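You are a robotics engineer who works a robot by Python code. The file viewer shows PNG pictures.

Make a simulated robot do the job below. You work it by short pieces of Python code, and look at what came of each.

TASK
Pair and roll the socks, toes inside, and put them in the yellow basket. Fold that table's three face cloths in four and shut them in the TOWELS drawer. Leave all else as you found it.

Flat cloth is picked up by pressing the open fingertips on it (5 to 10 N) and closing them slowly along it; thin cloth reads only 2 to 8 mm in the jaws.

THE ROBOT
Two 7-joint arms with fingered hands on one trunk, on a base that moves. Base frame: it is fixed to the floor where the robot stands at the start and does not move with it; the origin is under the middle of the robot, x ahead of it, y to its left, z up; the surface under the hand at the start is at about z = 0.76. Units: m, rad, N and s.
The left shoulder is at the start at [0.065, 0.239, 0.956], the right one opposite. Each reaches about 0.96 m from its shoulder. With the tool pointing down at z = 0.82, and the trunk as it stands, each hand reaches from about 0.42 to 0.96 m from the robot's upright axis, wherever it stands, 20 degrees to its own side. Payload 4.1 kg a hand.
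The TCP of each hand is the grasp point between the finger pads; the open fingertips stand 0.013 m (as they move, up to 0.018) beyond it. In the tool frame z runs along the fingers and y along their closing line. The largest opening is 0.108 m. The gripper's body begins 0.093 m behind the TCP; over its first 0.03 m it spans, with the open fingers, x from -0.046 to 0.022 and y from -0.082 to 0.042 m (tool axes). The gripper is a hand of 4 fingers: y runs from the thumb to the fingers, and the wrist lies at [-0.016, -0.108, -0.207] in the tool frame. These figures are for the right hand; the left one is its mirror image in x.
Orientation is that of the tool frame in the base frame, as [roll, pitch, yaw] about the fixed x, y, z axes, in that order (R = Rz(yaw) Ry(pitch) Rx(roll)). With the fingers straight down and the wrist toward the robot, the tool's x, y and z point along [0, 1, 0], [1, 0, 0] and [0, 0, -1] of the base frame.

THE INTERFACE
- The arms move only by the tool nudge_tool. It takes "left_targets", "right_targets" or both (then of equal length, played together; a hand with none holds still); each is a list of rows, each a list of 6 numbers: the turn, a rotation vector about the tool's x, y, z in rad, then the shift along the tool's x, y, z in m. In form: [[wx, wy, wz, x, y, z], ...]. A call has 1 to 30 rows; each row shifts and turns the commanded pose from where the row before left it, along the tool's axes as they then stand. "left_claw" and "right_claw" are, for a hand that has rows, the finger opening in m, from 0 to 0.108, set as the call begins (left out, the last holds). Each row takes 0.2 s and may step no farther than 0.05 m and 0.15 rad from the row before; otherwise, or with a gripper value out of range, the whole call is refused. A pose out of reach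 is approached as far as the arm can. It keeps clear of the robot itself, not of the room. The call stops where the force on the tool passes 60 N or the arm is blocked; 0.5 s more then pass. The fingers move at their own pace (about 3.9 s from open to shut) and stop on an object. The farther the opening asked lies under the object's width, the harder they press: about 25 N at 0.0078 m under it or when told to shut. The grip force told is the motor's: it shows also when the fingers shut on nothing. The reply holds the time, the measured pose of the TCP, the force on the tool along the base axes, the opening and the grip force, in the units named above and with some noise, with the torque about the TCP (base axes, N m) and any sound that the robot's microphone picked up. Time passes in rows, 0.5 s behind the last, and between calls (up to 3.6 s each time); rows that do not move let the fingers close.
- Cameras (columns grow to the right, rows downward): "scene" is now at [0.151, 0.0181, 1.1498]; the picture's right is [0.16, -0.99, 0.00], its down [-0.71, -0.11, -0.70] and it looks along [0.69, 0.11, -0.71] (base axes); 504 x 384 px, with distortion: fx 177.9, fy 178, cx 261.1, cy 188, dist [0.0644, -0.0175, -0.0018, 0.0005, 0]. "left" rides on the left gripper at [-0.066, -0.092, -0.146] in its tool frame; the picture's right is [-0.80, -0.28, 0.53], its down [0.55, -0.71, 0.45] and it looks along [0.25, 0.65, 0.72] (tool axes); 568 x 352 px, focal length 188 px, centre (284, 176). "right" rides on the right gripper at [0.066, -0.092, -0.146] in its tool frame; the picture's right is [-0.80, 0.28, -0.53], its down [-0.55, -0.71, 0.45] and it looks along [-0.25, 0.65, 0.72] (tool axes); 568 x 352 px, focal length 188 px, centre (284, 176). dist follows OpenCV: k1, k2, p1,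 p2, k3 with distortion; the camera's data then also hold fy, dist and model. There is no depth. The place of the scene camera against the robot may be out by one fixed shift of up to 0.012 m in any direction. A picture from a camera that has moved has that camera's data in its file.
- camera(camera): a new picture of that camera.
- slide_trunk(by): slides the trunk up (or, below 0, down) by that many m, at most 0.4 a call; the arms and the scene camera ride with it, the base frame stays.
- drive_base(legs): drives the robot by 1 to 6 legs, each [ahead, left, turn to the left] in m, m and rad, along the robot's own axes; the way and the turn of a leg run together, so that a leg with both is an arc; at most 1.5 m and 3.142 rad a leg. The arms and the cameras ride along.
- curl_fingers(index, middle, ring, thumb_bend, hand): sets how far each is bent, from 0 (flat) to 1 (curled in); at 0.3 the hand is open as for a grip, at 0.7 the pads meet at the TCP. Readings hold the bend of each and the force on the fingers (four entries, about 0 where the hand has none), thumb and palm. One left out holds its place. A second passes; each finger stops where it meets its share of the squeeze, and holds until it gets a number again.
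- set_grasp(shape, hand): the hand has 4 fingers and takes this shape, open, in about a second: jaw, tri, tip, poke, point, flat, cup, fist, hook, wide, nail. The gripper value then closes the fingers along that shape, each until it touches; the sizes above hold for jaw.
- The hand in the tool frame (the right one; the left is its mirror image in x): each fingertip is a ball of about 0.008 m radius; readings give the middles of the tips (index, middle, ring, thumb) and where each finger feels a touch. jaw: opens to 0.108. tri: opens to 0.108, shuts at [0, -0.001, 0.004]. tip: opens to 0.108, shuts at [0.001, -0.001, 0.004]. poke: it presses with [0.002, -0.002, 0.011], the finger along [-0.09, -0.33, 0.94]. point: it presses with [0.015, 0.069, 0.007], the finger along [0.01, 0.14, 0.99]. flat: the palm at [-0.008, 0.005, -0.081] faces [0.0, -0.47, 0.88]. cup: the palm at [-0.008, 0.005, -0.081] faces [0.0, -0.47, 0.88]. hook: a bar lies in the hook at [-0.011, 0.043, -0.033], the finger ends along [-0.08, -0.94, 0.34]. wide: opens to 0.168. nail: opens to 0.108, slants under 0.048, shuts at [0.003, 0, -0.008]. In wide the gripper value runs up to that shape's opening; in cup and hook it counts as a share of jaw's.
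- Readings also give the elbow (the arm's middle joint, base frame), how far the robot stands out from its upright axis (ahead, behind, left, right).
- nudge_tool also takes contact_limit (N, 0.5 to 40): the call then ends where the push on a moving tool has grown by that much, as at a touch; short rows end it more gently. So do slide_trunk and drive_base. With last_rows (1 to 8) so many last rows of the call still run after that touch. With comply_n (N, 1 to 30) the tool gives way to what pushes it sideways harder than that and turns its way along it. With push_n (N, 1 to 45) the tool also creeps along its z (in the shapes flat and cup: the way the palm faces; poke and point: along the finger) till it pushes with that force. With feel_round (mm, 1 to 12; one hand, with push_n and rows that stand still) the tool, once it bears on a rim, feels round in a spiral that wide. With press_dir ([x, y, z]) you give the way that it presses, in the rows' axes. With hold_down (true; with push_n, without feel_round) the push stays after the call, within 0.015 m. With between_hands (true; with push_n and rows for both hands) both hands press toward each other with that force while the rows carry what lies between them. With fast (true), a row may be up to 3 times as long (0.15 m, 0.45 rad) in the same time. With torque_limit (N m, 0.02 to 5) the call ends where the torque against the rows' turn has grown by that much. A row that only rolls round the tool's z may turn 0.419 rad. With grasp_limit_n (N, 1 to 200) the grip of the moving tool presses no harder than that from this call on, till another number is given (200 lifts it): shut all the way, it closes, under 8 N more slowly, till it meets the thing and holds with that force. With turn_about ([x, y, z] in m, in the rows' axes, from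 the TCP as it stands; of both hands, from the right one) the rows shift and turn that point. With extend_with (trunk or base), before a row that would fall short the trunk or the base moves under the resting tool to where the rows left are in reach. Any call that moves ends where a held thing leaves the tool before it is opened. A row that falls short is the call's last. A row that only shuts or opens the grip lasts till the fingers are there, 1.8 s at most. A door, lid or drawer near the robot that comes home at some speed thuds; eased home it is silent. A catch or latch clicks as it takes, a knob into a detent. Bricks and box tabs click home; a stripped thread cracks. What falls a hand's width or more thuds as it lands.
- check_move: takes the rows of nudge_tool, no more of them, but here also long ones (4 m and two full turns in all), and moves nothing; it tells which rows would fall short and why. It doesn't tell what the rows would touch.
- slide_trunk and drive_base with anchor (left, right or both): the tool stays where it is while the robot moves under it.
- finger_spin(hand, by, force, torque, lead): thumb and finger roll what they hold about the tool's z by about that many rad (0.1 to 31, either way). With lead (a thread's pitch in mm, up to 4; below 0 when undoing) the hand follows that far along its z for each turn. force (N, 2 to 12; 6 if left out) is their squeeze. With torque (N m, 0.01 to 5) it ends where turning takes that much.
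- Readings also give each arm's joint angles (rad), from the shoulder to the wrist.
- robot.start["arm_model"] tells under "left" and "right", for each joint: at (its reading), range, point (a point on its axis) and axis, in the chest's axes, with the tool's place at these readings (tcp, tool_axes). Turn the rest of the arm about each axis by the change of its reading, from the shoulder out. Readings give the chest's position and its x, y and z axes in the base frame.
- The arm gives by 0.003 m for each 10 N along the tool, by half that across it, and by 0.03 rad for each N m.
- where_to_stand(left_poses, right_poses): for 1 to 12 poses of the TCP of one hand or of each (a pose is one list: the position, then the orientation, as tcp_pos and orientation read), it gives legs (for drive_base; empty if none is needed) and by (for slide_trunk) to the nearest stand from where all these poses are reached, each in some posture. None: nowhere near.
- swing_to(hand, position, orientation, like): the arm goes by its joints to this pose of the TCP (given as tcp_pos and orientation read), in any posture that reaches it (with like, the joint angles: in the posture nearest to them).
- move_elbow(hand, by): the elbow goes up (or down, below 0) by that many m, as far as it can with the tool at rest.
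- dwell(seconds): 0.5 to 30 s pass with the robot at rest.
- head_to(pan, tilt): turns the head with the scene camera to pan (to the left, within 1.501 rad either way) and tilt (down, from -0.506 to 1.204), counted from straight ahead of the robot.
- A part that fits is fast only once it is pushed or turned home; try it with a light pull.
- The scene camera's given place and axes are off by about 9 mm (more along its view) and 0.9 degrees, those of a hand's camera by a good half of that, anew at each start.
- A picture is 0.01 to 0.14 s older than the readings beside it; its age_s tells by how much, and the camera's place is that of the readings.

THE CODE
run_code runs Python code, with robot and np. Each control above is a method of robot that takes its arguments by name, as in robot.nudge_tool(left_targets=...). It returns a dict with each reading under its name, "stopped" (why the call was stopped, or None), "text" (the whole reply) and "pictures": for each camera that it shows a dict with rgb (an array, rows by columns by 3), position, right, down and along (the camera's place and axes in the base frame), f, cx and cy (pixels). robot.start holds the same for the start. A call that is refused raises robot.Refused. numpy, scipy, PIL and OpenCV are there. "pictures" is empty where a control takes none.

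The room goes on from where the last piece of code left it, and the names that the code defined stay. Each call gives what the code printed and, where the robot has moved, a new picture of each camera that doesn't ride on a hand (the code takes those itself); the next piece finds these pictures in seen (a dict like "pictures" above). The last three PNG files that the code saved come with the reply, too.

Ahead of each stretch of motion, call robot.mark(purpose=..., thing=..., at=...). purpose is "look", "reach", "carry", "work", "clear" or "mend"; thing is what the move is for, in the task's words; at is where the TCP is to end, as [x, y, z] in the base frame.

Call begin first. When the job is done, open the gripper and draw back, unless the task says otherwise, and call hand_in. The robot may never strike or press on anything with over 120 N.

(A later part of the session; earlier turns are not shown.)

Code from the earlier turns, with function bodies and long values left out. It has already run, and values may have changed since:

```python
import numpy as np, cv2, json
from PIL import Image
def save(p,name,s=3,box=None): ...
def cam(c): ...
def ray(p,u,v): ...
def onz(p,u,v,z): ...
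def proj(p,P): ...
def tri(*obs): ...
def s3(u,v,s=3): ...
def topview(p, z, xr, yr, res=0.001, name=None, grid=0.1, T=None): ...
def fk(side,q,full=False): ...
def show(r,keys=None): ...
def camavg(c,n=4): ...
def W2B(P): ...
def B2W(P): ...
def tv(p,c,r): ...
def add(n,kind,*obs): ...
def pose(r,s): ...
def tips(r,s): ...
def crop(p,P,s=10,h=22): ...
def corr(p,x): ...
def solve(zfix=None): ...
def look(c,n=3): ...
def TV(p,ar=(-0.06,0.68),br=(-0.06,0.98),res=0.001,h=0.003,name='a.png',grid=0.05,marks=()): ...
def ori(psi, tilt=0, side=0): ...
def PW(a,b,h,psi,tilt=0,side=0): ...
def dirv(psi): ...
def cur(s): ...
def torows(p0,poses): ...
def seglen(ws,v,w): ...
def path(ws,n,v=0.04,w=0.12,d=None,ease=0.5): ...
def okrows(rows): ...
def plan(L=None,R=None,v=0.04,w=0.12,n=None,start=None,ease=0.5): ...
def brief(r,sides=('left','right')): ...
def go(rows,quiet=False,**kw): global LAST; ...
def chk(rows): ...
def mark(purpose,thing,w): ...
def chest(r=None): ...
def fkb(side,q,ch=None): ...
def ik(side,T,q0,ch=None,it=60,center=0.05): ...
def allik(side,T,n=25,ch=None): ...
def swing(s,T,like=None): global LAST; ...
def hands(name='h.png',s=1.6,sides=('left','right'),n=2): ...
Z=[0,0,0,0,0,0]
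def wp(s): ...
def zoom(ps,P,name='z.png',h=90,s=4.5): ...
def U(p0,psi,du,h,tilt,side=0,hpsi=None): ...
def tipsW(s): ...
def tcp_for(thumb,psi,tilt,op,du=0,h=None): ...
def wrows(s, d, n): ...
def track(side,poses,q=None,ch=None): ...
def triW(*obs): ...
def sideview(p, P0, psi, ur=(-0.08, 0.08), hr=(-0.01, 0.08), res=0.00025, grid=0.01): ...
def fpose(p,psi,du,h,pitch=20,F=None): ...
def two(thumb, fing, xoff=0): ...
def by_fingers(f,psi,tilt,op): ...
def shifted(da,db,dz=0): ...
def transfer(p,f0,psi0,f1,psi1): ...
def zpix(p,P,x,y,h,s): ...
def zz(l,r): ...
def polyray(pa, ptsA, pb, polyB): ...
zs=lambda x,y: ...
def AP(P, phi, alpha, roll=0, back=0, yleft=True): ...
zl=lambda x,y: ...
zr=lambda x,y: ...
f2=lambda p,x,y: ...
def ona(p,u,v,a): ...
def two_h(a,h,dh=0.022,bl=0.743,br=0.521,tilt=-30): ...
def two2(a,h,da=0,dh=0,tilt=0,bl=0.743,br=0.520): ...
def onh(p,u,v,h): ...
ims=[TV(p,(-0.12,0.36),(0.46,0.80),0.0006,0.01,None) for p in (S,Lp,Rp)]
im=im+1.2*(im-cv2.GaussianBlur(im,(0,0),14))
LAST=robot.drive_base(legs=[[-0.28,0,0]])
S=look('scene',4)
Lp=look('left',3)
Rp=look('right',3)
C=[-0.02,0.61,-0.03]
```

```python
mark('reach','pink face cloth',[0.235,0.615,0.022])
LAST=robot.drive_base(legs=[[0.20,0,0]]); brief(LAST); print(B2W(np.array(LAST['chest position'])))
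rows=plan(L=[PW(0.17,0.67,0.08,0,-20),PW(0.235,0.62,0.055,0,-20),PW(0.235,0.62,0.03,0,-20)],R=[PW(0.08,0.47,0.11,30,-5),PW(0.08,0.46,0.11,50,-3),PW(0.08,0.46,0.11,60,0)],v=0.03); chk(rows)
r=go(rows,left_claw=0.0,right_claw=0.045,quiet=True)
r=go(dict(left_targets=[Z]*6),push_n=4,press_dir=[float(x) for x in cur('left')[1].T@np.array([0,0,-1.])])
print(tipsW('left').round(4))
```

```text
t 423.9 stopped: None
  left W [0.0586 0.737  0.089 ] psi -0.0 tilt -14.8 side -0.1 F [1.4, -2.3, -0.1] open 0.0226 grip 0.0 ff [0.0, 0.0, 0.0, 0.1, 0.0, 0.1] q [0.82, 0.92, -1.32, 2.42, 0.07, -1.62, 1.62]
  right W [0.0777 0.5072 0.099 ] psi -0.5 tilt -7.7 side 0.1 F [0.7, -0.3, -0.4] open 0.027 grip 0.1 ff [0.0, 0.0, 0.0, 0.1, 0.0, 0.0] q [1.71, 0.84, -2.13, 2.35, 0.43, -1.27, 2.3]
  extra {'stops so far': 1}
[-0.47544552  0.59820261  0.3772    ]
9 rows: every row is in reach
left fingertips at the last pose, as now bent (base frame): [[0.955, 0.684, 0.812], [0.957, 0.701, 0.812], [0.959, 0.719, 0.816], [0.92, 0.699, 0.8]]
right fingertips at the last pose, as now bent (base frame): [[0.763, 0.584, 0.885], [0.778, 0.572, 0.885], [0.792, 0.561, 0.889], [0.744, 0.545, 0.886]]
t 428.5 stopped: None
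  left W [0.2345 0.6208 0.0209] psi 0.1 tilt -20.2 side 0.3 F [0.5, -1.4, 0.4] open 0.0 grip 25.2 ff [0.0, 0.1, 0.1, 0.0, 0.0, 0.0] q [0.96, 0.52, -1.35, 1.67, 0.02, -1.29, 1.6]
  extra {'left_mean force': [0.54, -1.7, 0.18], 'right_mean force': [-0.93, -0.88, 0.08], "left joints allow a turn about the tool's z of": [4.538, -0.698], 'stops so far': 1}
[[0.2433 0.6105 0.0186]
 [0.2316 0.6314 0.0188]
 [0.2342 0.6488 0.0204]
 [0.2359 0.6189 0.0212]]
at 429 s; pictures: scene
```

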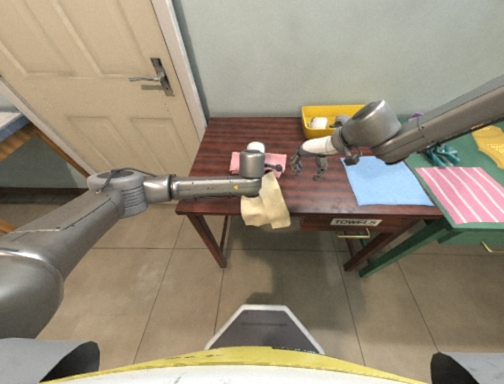

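```python
mark('work','pink face cloth',[0.345,0.62,0.017])
dn=[float(x) for x in cur('left')[1].T@np.array([0,0,-1.])]
r=go(dict(left_targets=wrows('left',[0,0,-0.0045],2)+[Z]+wrows('left',[0.112,0.004,0],10)),push_n=3,press_dir=dn)
print(tipsW('left').round(4))
S=look('scene',4); Rp=look('right',3)
save(Rp,'r.png',2); save(S,'s.png',7,(200,110,330,240))
```

```text
t 431.6 stopped: None
  left W [0.3464 0.624  0.0169] psi 0.0 tilt -20.2 side 0.3 F [-1.7, -1.1, 2.2] open 0.0 grip 24.8 ff [0.0, 0.0, 0.0, 0.1, 0.0, 0.1] q [1.06, 0.39, -1.3, 1.22, 0.12, -0.99, 1.5]
  extra {"left joints allow a turn about the tool's z of": [1.571, -1.222], 'stops so far': 1}
[[0.3552 0.6137 0.0146]
 [0.3419 0.6348 0.0153]
 [0.3458 0.6519 0.0166]
 [0.3482 0.6209 0.0174]]
at 432 s; pictures: scene, r.png, s.png
```

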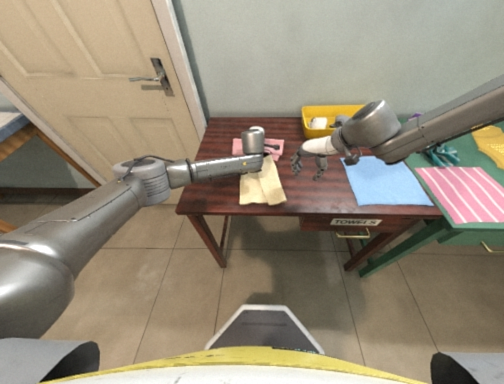

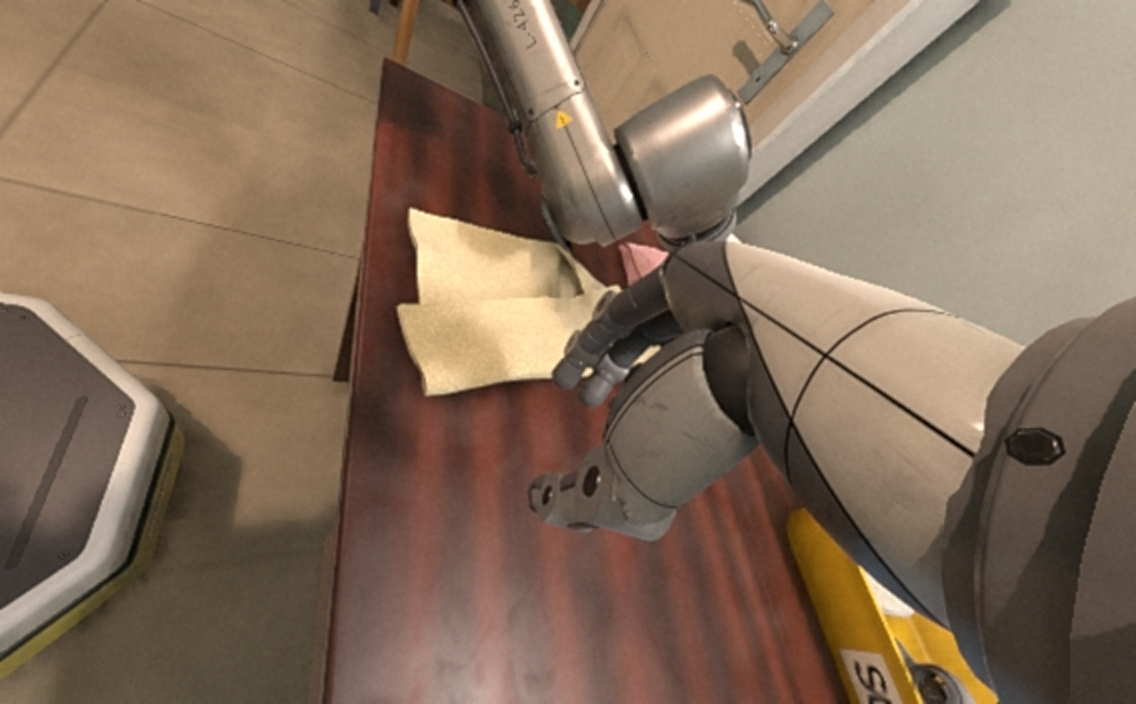

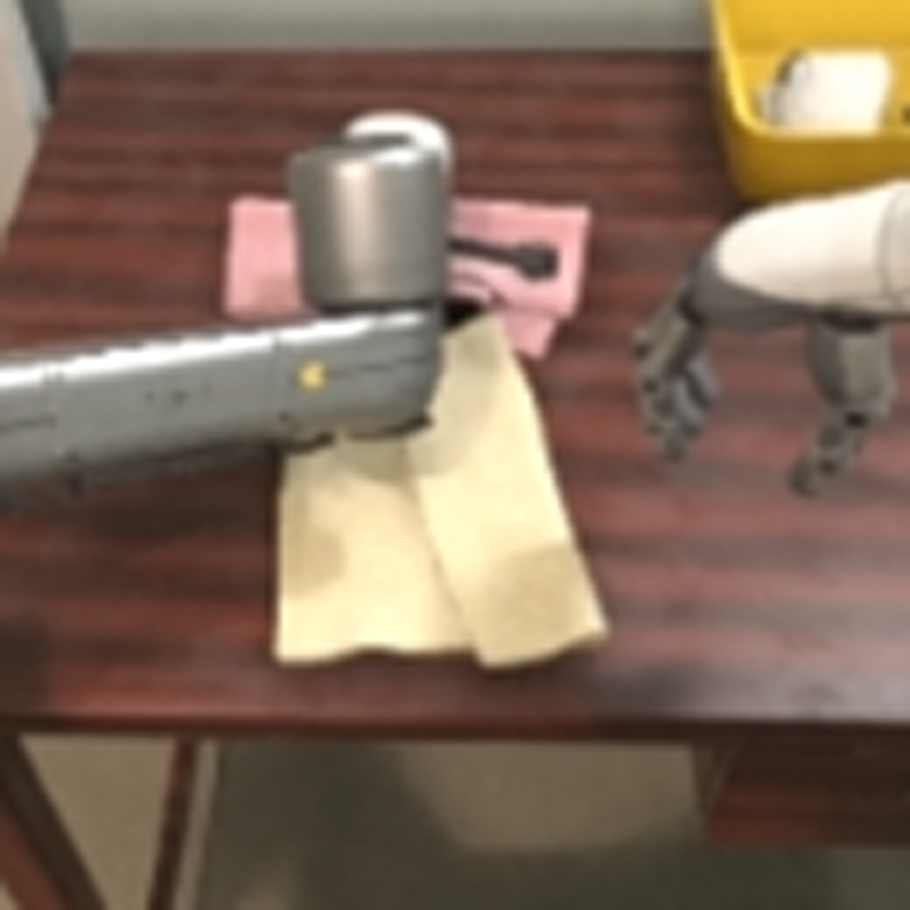

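```python
mark('reach','yellow face cloth',[0.045,0.66,0.017])
rows=plan(L=[PW(0.335,0.626,0.055,0,-18),PW(0.2,0.65,0.09,2,-10),PW(0.05,0.66,0.07,3,-2)],v=0.04); chk(rows)
r=go(rows,left_claw=0.044)
S=look('scene',4); Lp=look('left',4); Rp=look('right',4)
ims=[TV(p,(-0.02,0.32),(0.48,0.74),0.0005,0.006,None) for p in (S,Lp,Rp)]
Image.fromarray(np.hstack(ims)).save('a.png'); save(Lp,'l.png',2); save(Rp,'r.png',2)
```

```text
10 rows: every row is in reach
left fingertips at the last pose, as now bent (base frame): [[0.768, 0.754, 0.844], [0.758, 0.776, 0.848], [0.764, 0.793, 0.848], [0.763, 0.761, 0.848]]
t 434.1 stopped: None
  left W [0.0503 0.6617 0.0696] psi 3.1 tilt -2.1 side -0.1 F [0.0, -0.4, 0.4] open 0.0435 grip 0.1 ff [0.0, 0.0, 0.0, 0.0, 0.0, 0.0] q [0.89, 0.66, -1.24, 2.3, 0.36, -1.8, 1.63]
  extra {"left joints allow a turn about the tool's z of": [4.887, -1.047], 'stops so far': 1}
at 434 s; pictures: scene, a.png, l.png, r.png
```

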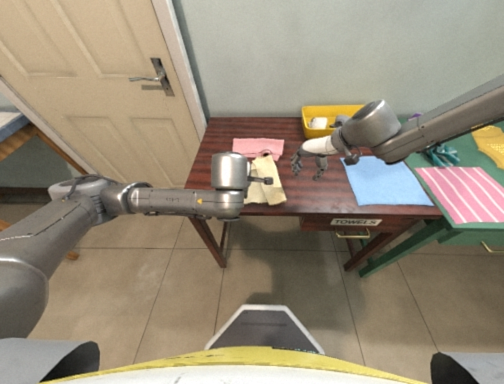

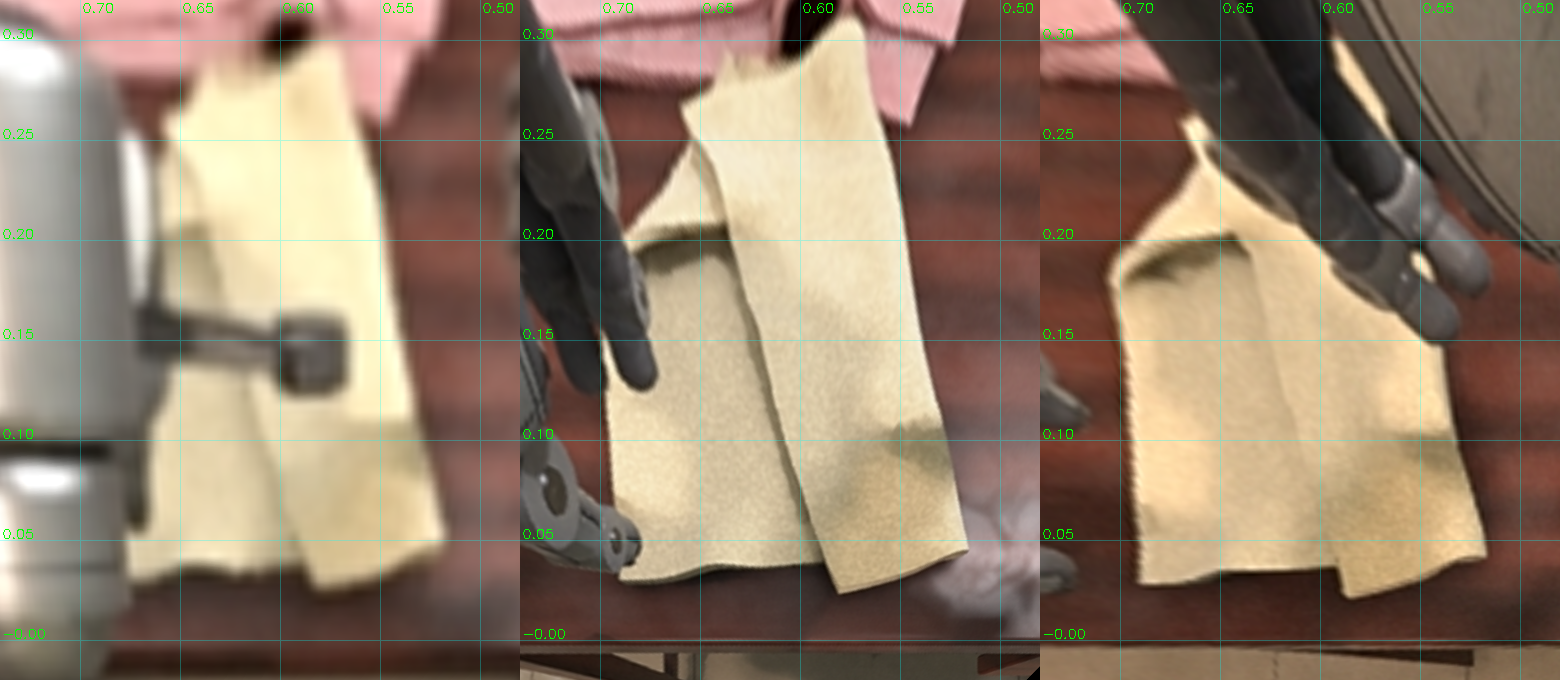

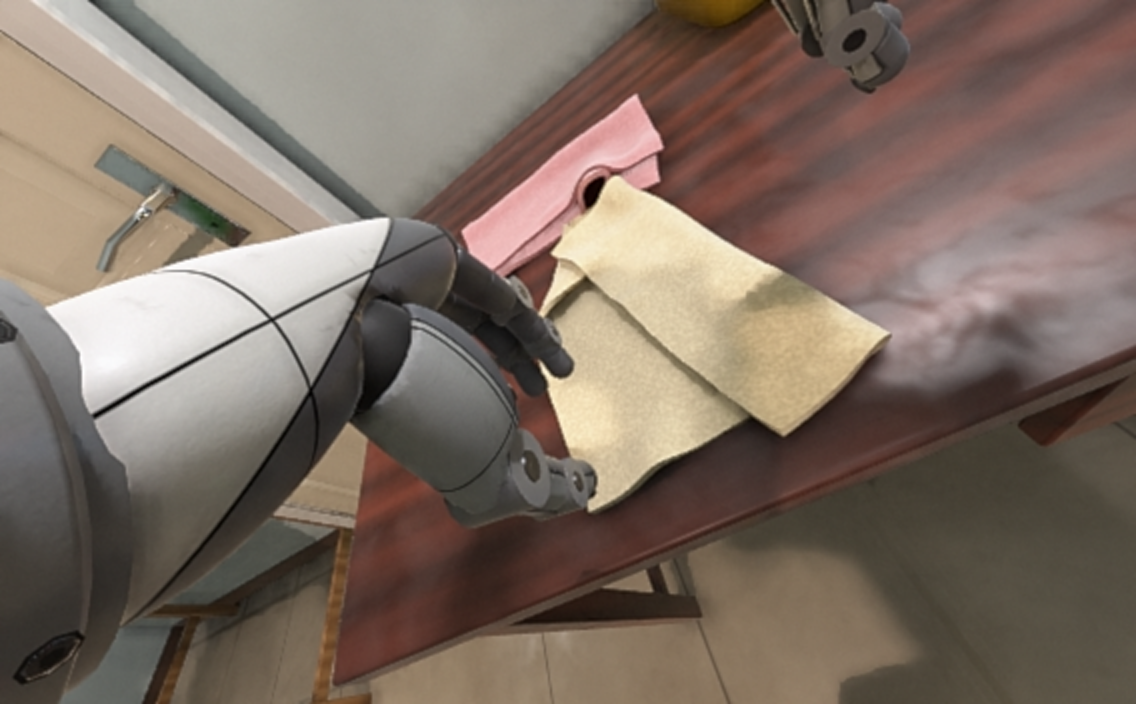

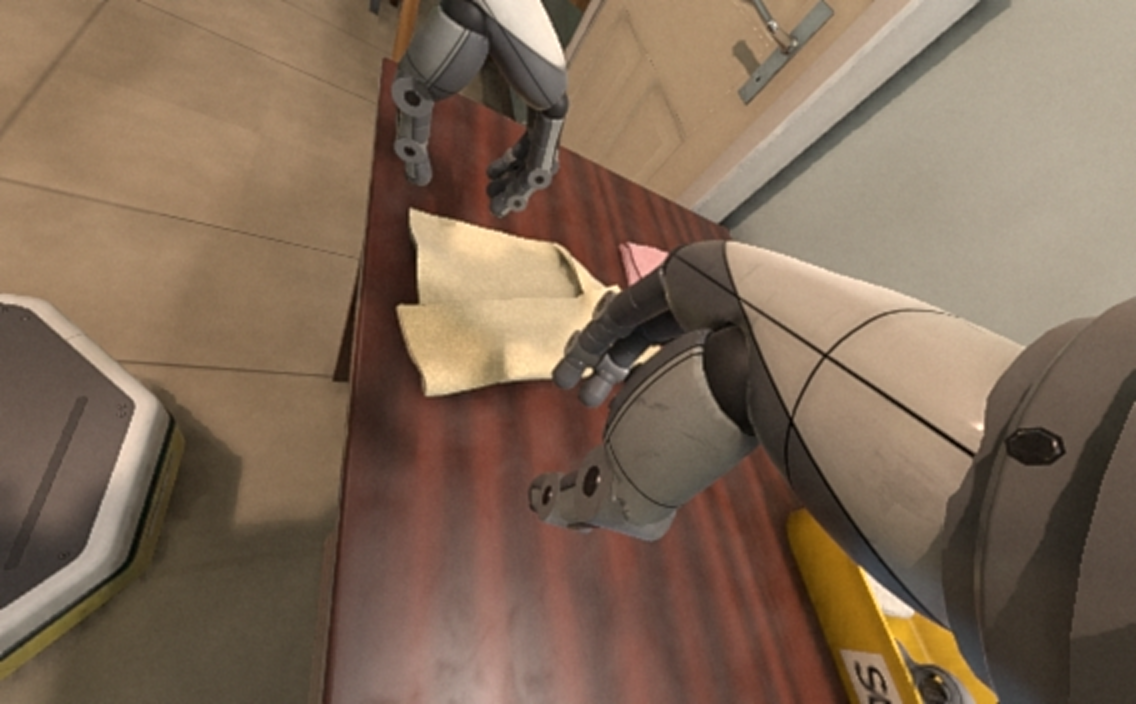

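```python
psiR=106
E=np.array([0.041,0.588,0]); cR=E-dirv(psiR)*0.015
rows=plan(L=[PW(0.044,0.672,0.045,3,-3),PW(0.044,0.672,0.019,3,-3)],R=[PW(0.06,0.52,0.08,85,0),PW(cR[0],cR[1]-0.01,0.05,psiR,-2)],v=0.02); chk(rows)
r=go(rows,left_claw=0.036,right_claw=0.04)
r=go(dict(left_targets=[Z]*4),push_n=7); print(tipsW('left').round(4))
Lp=look('left',2); Rp=look('right',2); save(Lp,'l.png',2); save(Rp,'r.png',2)
```

```text
7 rows: every row is in reach
left fingertips at the last pose, as now bent (base frame): [[0.786, 0.764, 0.795], [0.788, 0.781, 0.795], [0.79, 0.8, 0.798], [0.728, 0.781, 0.793]]
right fingertips at the last pose, as now bent (base frame): [[0.727, 0.698, 0.826], [0.746, 0.7, 0.826], [0.764, 0.703, 0.83], [0.746, 0.639, 0.825]]
t 436.6 stopped: None
  left W [0.0445 0.671  0.0194] psi 3.1 tilt -2.7 side -0.1 F [-0.7, -0.7, -0.7] open 0.0351 grip 0.0 ff [0.0, 0.0, 0.1, 0.0, 0.0, 0.0] q [0.81, 0.68, -1.32, 2.25, 0.23, -1.71, 1.64]
  right W [0.0439 0.5642 0.0498] psi 106.2 tilt -2.0 side 0.4 F [-0.8, 0.8, -1.5] open 0.0406 grip 0.0 ff [0.0, 0.0, 0.0, 0.0, 0.0, 0.1] q [1.74, 0.75, -2.29, 1.76, 0.0, 0.44, 1.18]
  extra {"left joints allow a turn about the tool's z of": [1.571, -0.349], "right joints allow a turn about the tool's z of": [1.745, -3.142], 'stops so far': 1}
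t 437.9 stopped: None
  left W [0.0448 0.671  0.015 ] psi 3.1 tilt -2.7 side -0.2 F [-0.8, -1.2, 7.6] open 0.0383 grip 5.1 ff [0.0, 0.2, 0.1, 0.0, 6.6, 0.0] q [0.8, 0.67, -1.32, 2.24, 0.22, -1.7, 1.64]
  extra {'left_mean force': [-0.25, -1.49, 4.9], 'left_touch': [None, None, None, [-0.0018, -0.0296, 0.0126]], 'right_mean force': [-0.89, 0.73, -1.57], "left joints allow a turn about the tool's z of": [1.571, -0.349], 'stops so far': 1}
[[0.0718 0.6634 0.0119]
 [0.0702 0.6817 0.0129]
 [0.0695 0.7011 0.0148]
 [0.0195 0.6721 0.0114]]
at 438 s; pictures: scene, l.png, r.png
```

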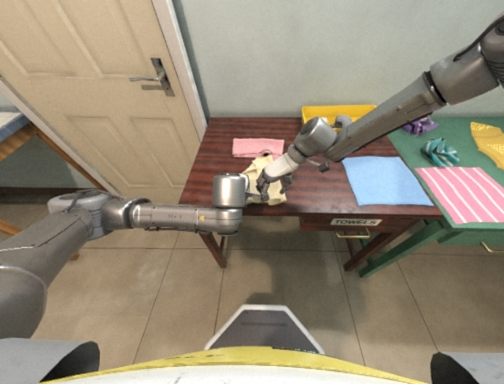

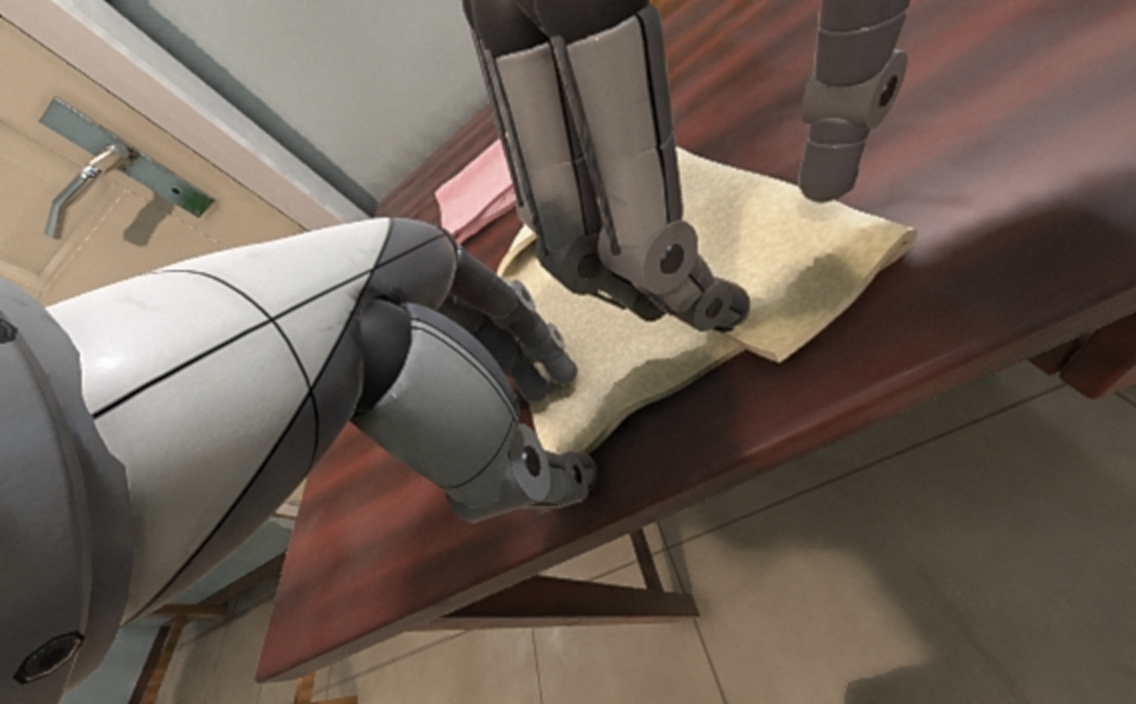

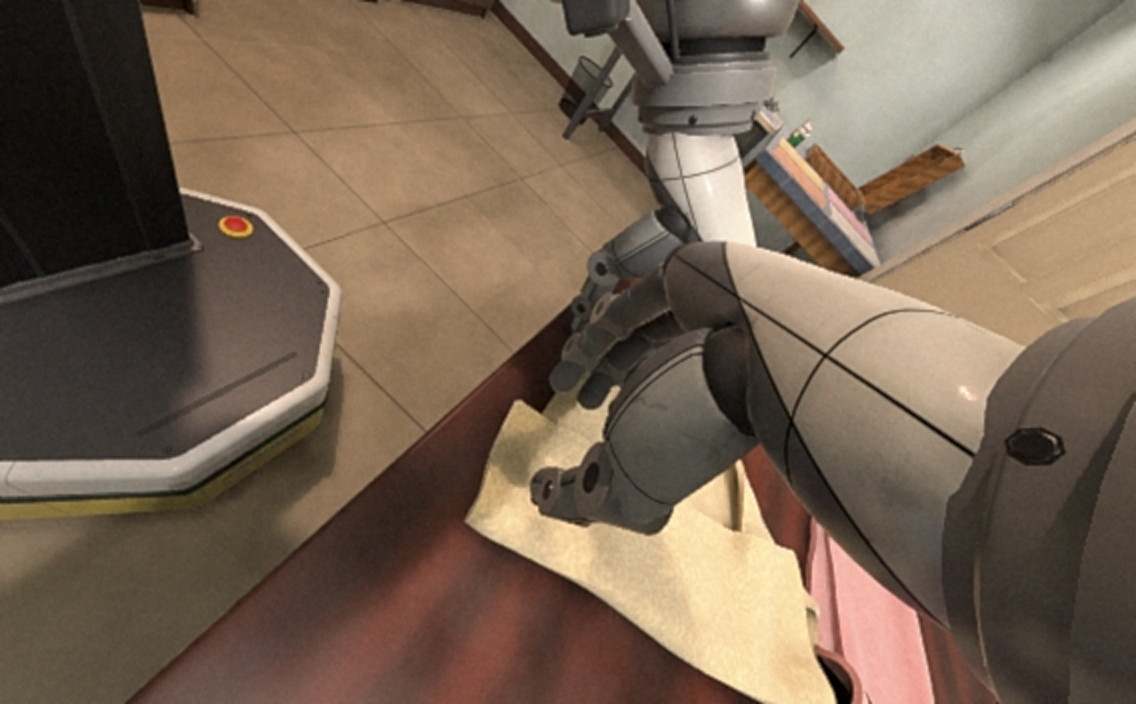

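```python
mark('work','yellow face cloth',[0.062,0.672,0.016])
rows=[[0.026,0,0,0,0.0022,0]]+[[0,0,0,0,0.0024,0]]*6+[Z]*3
r=go(dict(left_targets=rows),push_n=7,left_claw=0,hold_down=True)
print(tipsW('left').round(4), r['left_fingertips'])
Lp=look('left',3); Rp=look('right',3)
t=tipsW('right')
ims=[TV(p,(0.0,0.13),(0.5,0.68),0.00025,0.008,None,grid=0.02,marks=t) for p in (Lp,Rp)]
Image.fromarray(np.hstack(ims)).save('a.png'); save(Lp,'l.png',2)
```

```text
t 440.4 stopped: None
  left W [0.0616 0.6713 0.0151] psi 3.0 tilt -1.5 side -0.3 F [-1.8, -0.4, 8.4] open 0.0096 grip 24.8 ff [0.0, 0.0, 0.1, 0.1, 0.0, 0.1] q [0.82, 0.67, -1.29, 2.2, 0.27, -1.66, 1.61]
  extra {'left_mean force': [-2.59, -0.32, 8.03], 'left_still pressing with': 7, 'right_mean force': [-1.03, -0.18, -1.64], "left joints allow a turn about the tool's z of": [1.571, -1.222], 'stops so far': 1}
[[0.0751 0.6629 0.0126]
 [0.0734 0.6822 0.0119]
 [0.0682 0.6991 0.0145]
 [0.0584 0.6694 0.0146]] [[-0.009, 0.0129, 0.0029], [0.0103, 0.0122, 0.0035], [0.0275, 0.008, 0.0007], [-0.0017, -0.0033, 0.0004]]
at 440 s; pictures: scene, a.png, l.png
```

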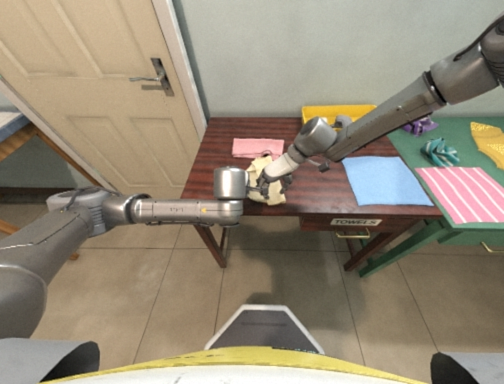

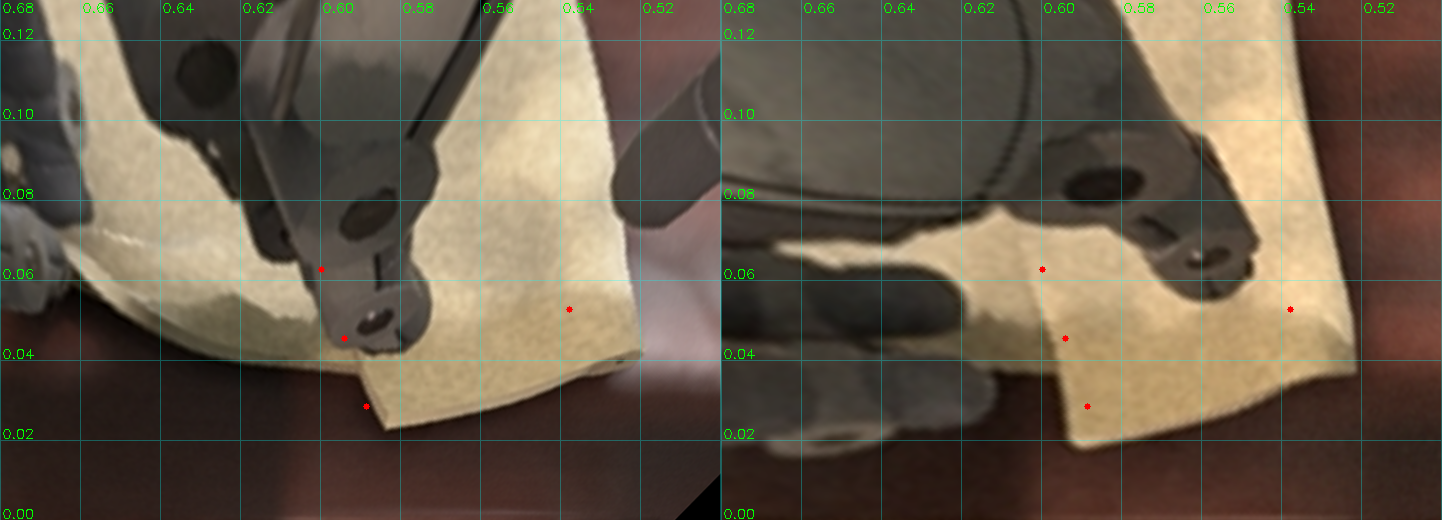

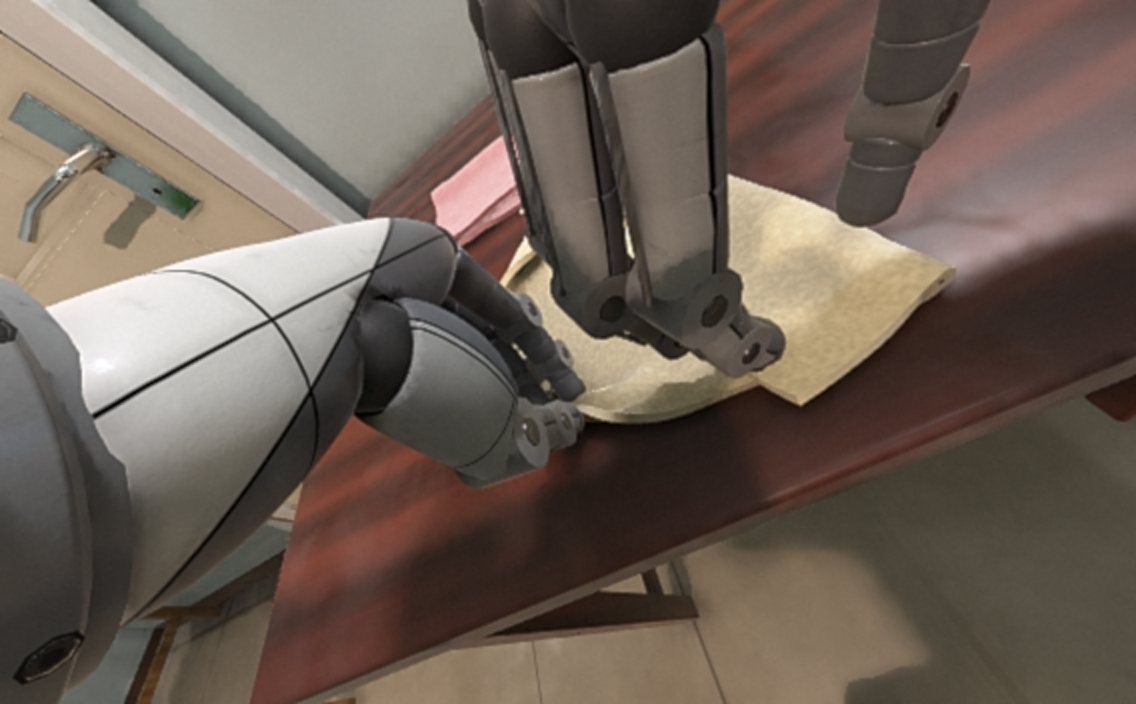

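```python
p=wp('right')+dirv(psiR)*0.014
mark('reach','yellow face cloth',[p[0],p[1],0.017])
rows=plan(R=[PW(p[0],p[1],0.035,psiR,0),PW(p[0],p[1],0.021,psiR,0.3)],v=0.012)
r=go(rows,quiet=True)
r=go(dict(right_targets=[Z]*4),push_n=6); print(tipsW('right').round(4))
Lp=look('left',2); Rp=look('right',2); zoom([Lp,Rp],[0.04,0.58,0.01],'z.png',70,5.7)
```

```text
t 443.6 stopped: None
  right W [0.0407 0.5765 0.0171] psi 106.2 tilt 0.4 side -0.2 F [0.4, 1.0, 5.6] open 0.0409 grip 0.2 ff [0.0, 0.1, 0.0, 0.0, 0.1, 0.0] q [1.7, 0.68, -2.3, 1.73, -0.0, 0.37, 1.19]
  extra {'left_mean force': [-1.06, -0.89, 7.04], 'left_still pressing with': 7, 'right_mean force': [0.11, 0.85, 3.04], "right joints allow a turn about the tool's z of": [1.571, -2.443], 'stops so far': 1}
[[0.0255 0.6009 0.0139]
 [0.0427 0.6063 0.0126]
 [0.0598 0.6123 0.0168]
 [0.0498 0.55   0.0142]]
at 444 s; pictures: scene, z.png
```

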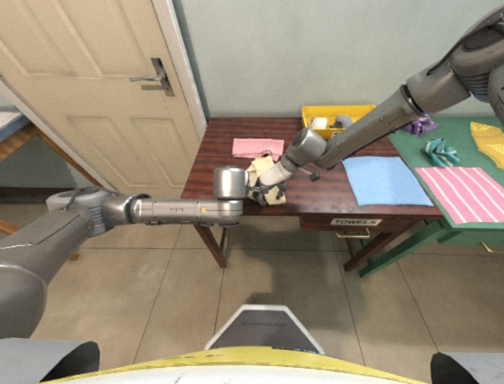

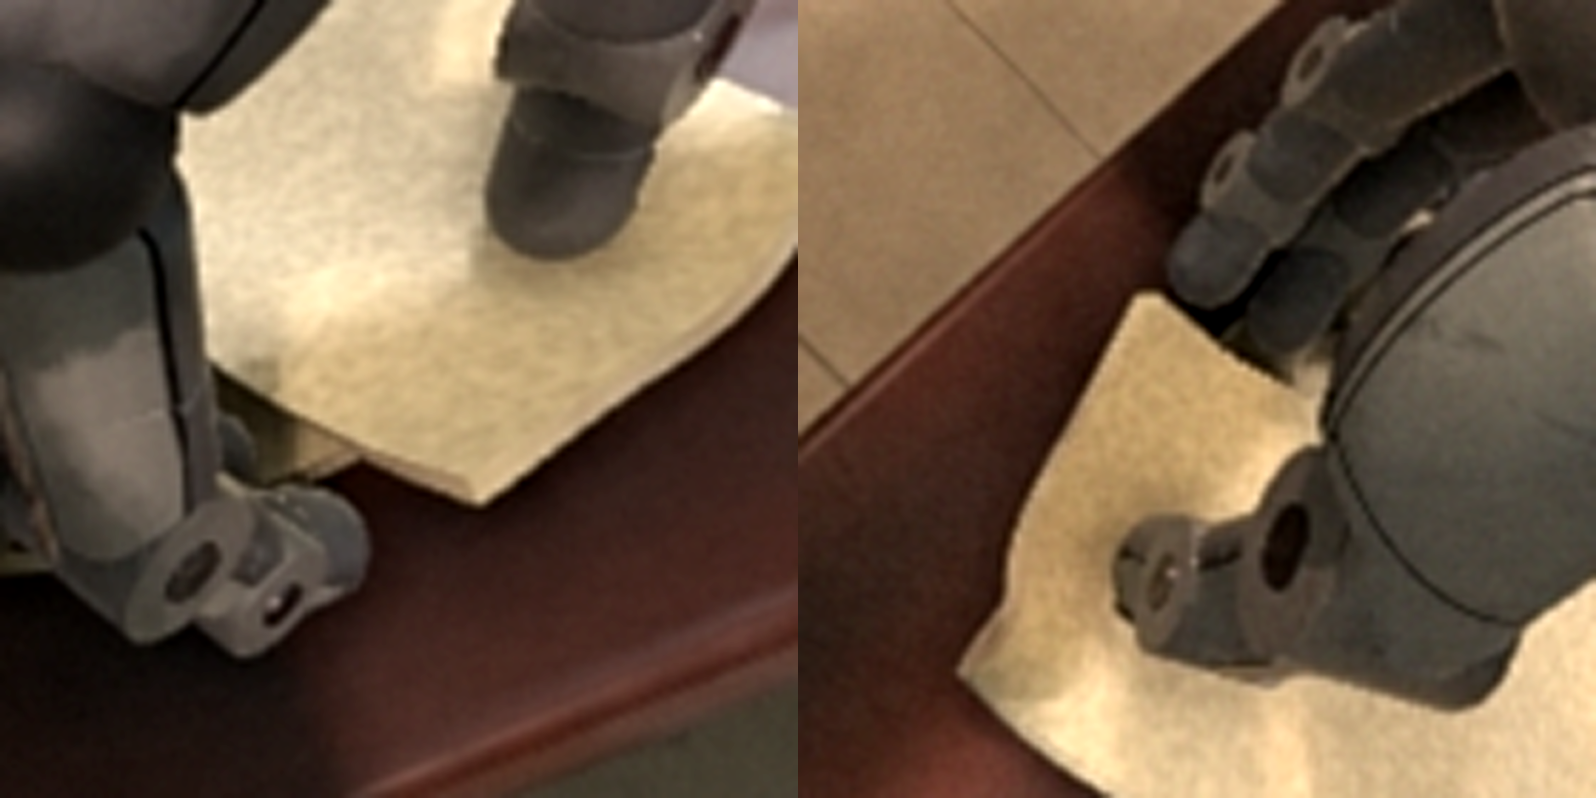

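```python
mark('work','yellow face cloth',[0.046,0.558,0.017])
rows=[[-0.016,0,0,0,-0.0022,0]]+[[0,0,0,0,-0.0024,0]]*7+[Z]*3
r=go(dict(right_targets=rows),push_n=5,right_claw=0)
print(tipsW('right').round(4), r['right_fingertips'])
Lp=look('left',2); Rp=look('right',2); zoom([Lp,Rp],[0.04,0.57,0.01],'z.png',70,5.7)
```

```text
t 446.3 stopped: None
  right W [0.0457 0.5588 0.0188] psi 106.2 tilt -0.6 side -0.0 F [-1.2, 2.9, 4.1] open 0.0 grip 25.1 ff [0.0, 0.0, 0.0, 0.1, 0.0, 0.0] q [1.68, 0.72, -2.3, 1.73, -0.01, 0.41, 1.16]
  extra {'left_mean force': [-1.21, -0.87, 7.2], 'left_still pressing with': 7, 'right_mean force': [-1.25, 2.8, 5.02], "right joints allow a turn about the tool's z of": [1.92, -2.793], 'stops so far': 1}
[[0.0351 0.5584 0.0144]
 [0.0498 0.5668 0.0131]
 [0.0726 0.5668 0.0177]
 [0.0489 0.5481 0.0148]] [[0.0103, 0.0026, 0.0044], [-0.0062, 0.0065, 0.0058], [-0.0281, 0.0002, 0.0011], [-0.0001, -0.0112, 0.0039]]
at 446 s; pictures: scene, z.png
```

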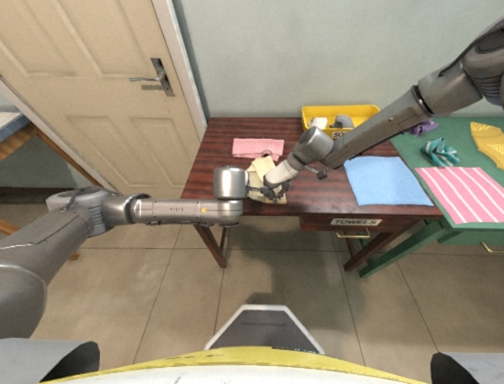

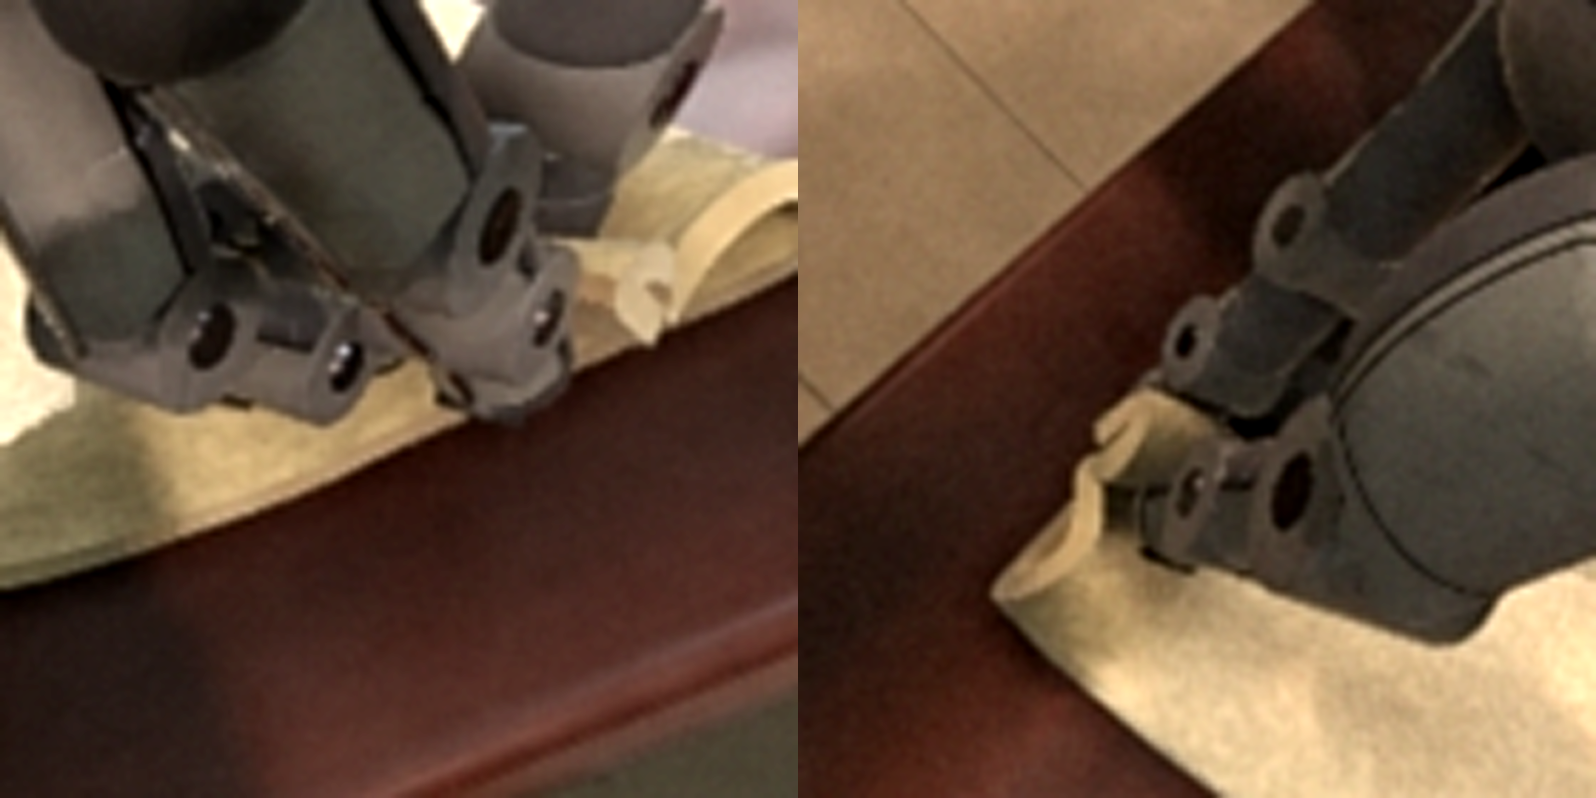

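```python
mark('work','yellow face cloth',[0.11,0.70,0.12])
rows=plan(L=[PW(0.065,0.675,0.04,3,-2),PW(0.085,0.69,0.085,0,-3),PW(0.125,0.70,0.125,0,-3)],R=[PW(0.047,0.548,0.065,100,0),PW(0.065,0.52,0.105,80,0),PW(0.105,0.513,0.135,55,0)],v=0.018,w=0.11); chk(rows)
r=go(rows); print(r['left_fingertips'],r['right_fingertips'])
S=look('scene',2); Lp=look('left',2); Rp=look('right',2)
save(S,'s.png',7,(200,100,330,230)); save(Lp,'l.png',2); save(Rp,'r.png',2)
```

```text
10 rows: every row is in reach
left fingertips at the last pose, as now bent (base frame): [[0.853, 0.781, 0.897], [0.855, 0.799, 0.897], [0.852, 0.818, 0.899], [0.838, 0.79, 0.9]]
right fingertips at the last pose, as now bent (base frame): [[0.786, 0.618, 0.907], [0.799, 0.609, 0.906], [0.811, 0.589, 0.911], [0.783, 0.601, 0.908]]
t 448.9 stopped: None
  left W [0.1255 0.7001 0.1215] psi 0.2 tilt -2.6 side 0.1 F [-0.2, -2.0, -1.0] open 0.007 grip 25.3 ff [0.1, 0.0, 0.0, 0.1, 0.0, 0.0] q [0.98, 0.78, -1.1, 2.2, 0.54, -1.63, 1.46]
  right W [0.1052 0.512  0.1331] psi 54.8 tilt -0.2 side 0.0 F [-1.0, 0.6, -2.7] open 0.0 grip 25.9 ff [0.0, 0.0, 0.0, 0.0, 0.1, 0.2] q [1.96, 0.94, -2.38, 2.04, 0.26, -0.12, 1.65]
  extra {"left joints allow a turn about the tool's z of": [4.363, -1.396], "right joints allow a turn about the tool's z of": [3.142, -6.283], 'stops so far': 1}
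[[-0.0079, 0.0135, 0.0034], [0.0103, 0.0122, 0.0035], [0.028, 0.0058, 0.0006], [-0.0017, -0.0033, 0.0004]] [[0.0103, 0.0026, 0.0044], [-0.0062, 0.0065, 0.0058], [-0.0281, 0.0002, 0.0011], [0.0014, -0.0109, 0.0038]]
at 449 s; pictures: scene, s.png, l.png, r.png
```

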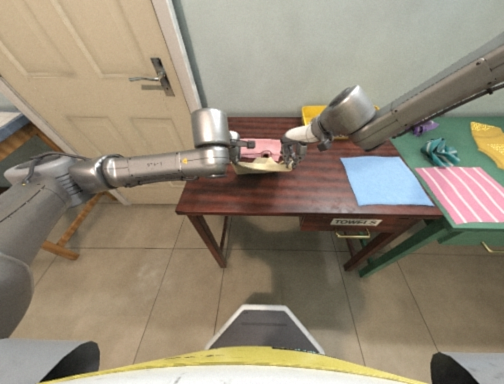

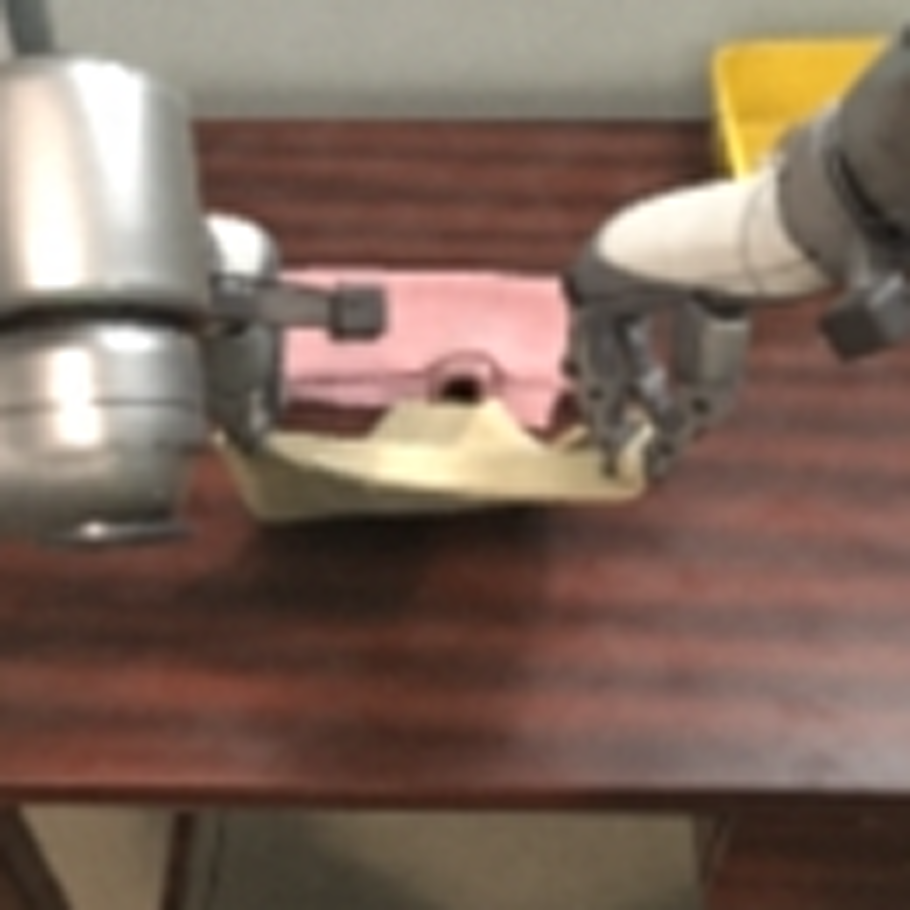

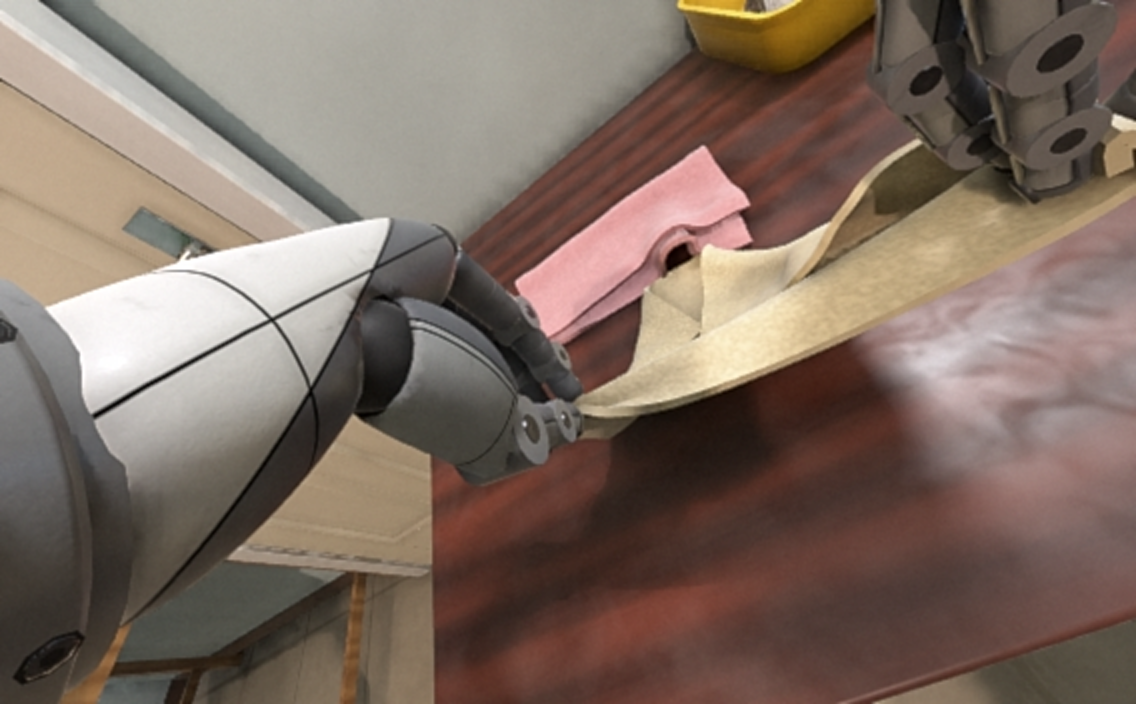

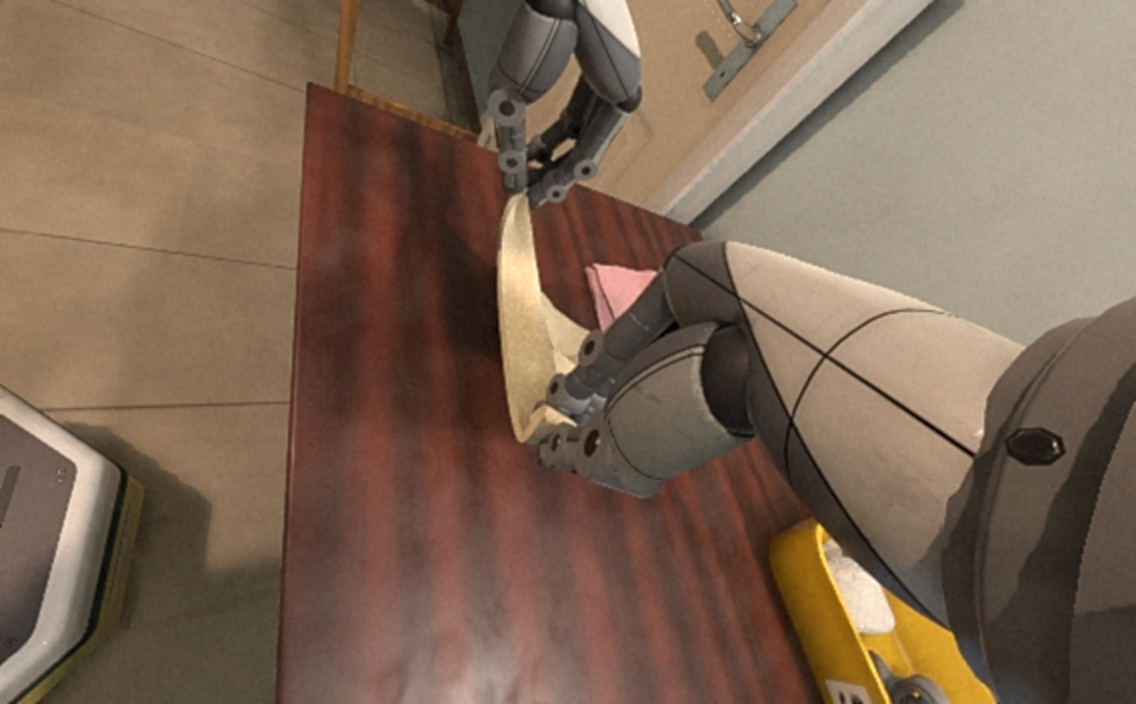

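```python
mark('work','yellow face cloth',[0.285,0.70,0.245])
rows=plan(L=[PW(0.195,0.70,0.2,0,-3),PW(0.285,0.70,0.245,0,0)],R=[PW(0.185,0.513,0.21,25,0),PW(0.285,0.513,0.255,-5,0)],v=0.018,w=0.11); chk(rows)
r=go(rows); print(r['left_fingertips'],r['right_fingertips'])
S=look('scene',2); Lp=look('left',2); Rp=look('right',2)
save(S,'s.png',7,(200,70,330,200)); save(Lp,'l.png',2); save(Rp,'r.png',2)
```

```text
13 rows: every row is in reach
left fingertips at the last pose, as now bent (base frame): [[1.01, 0.755, 1.02], [1.012, 0.773, 1.02], [1.009, 0.792, 1.023], [0.995, 0.763, 1.024]]
right fingertips at the last pose, as now bent (base frame): [[0.974, 0.59, 1.029], [0.973, 0.573, 1.028], [0.962, 0.554, 1.033], [0.958, 0.584, 1.03]]
t 452.2 stopped: None
  left W [0.2849 0.6997 0.2454] psi -0.1 tilt -0.1 side 0.1 F [0.1, -2.0, -0.9] open 0.007 grip 24.9 ff [0.1, 0.1, 0.0, 0.0, 0.0, 0.1] q [1.31, 0.69, -0.98, 1.64, 0.87, -1.5, 1.12]
  right W [0.2852 0.513  0.2549] psi -4.8 tilt 0.2 side -0.2 F [-1.1, -0.2, -1.1] open 0.0 grip 24.7 ff [0.0, 0.1, 0.0, 0.0, 0.1, 0.0] q [2.14, 0.66, -2.25, 1.66, 1.45, -0.7, 1.6]
  extra {"left joints allow a turn about the tool's z of": [1.92, -0.524], "right joints allow a turn about the tool's z of": [0.698, -1.92], 'stops so far': 1}
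[[-0.0071, 0.0129, 0.0035], [0.0103, 0.0122, 0.0035], [0.028, 0.0058, 0.0006], [-0.0017, -0.0033, 0.0004]] [[0.0103, 0.0026, 0.0044], [-0.0062, 0.0065, 0.0058], [-0.0281, 0.0002, 0.0011], [0.0014, -0.0109, 0.0038]]
at 453 s; pictures: scene, s.png, l.png, r.png
```

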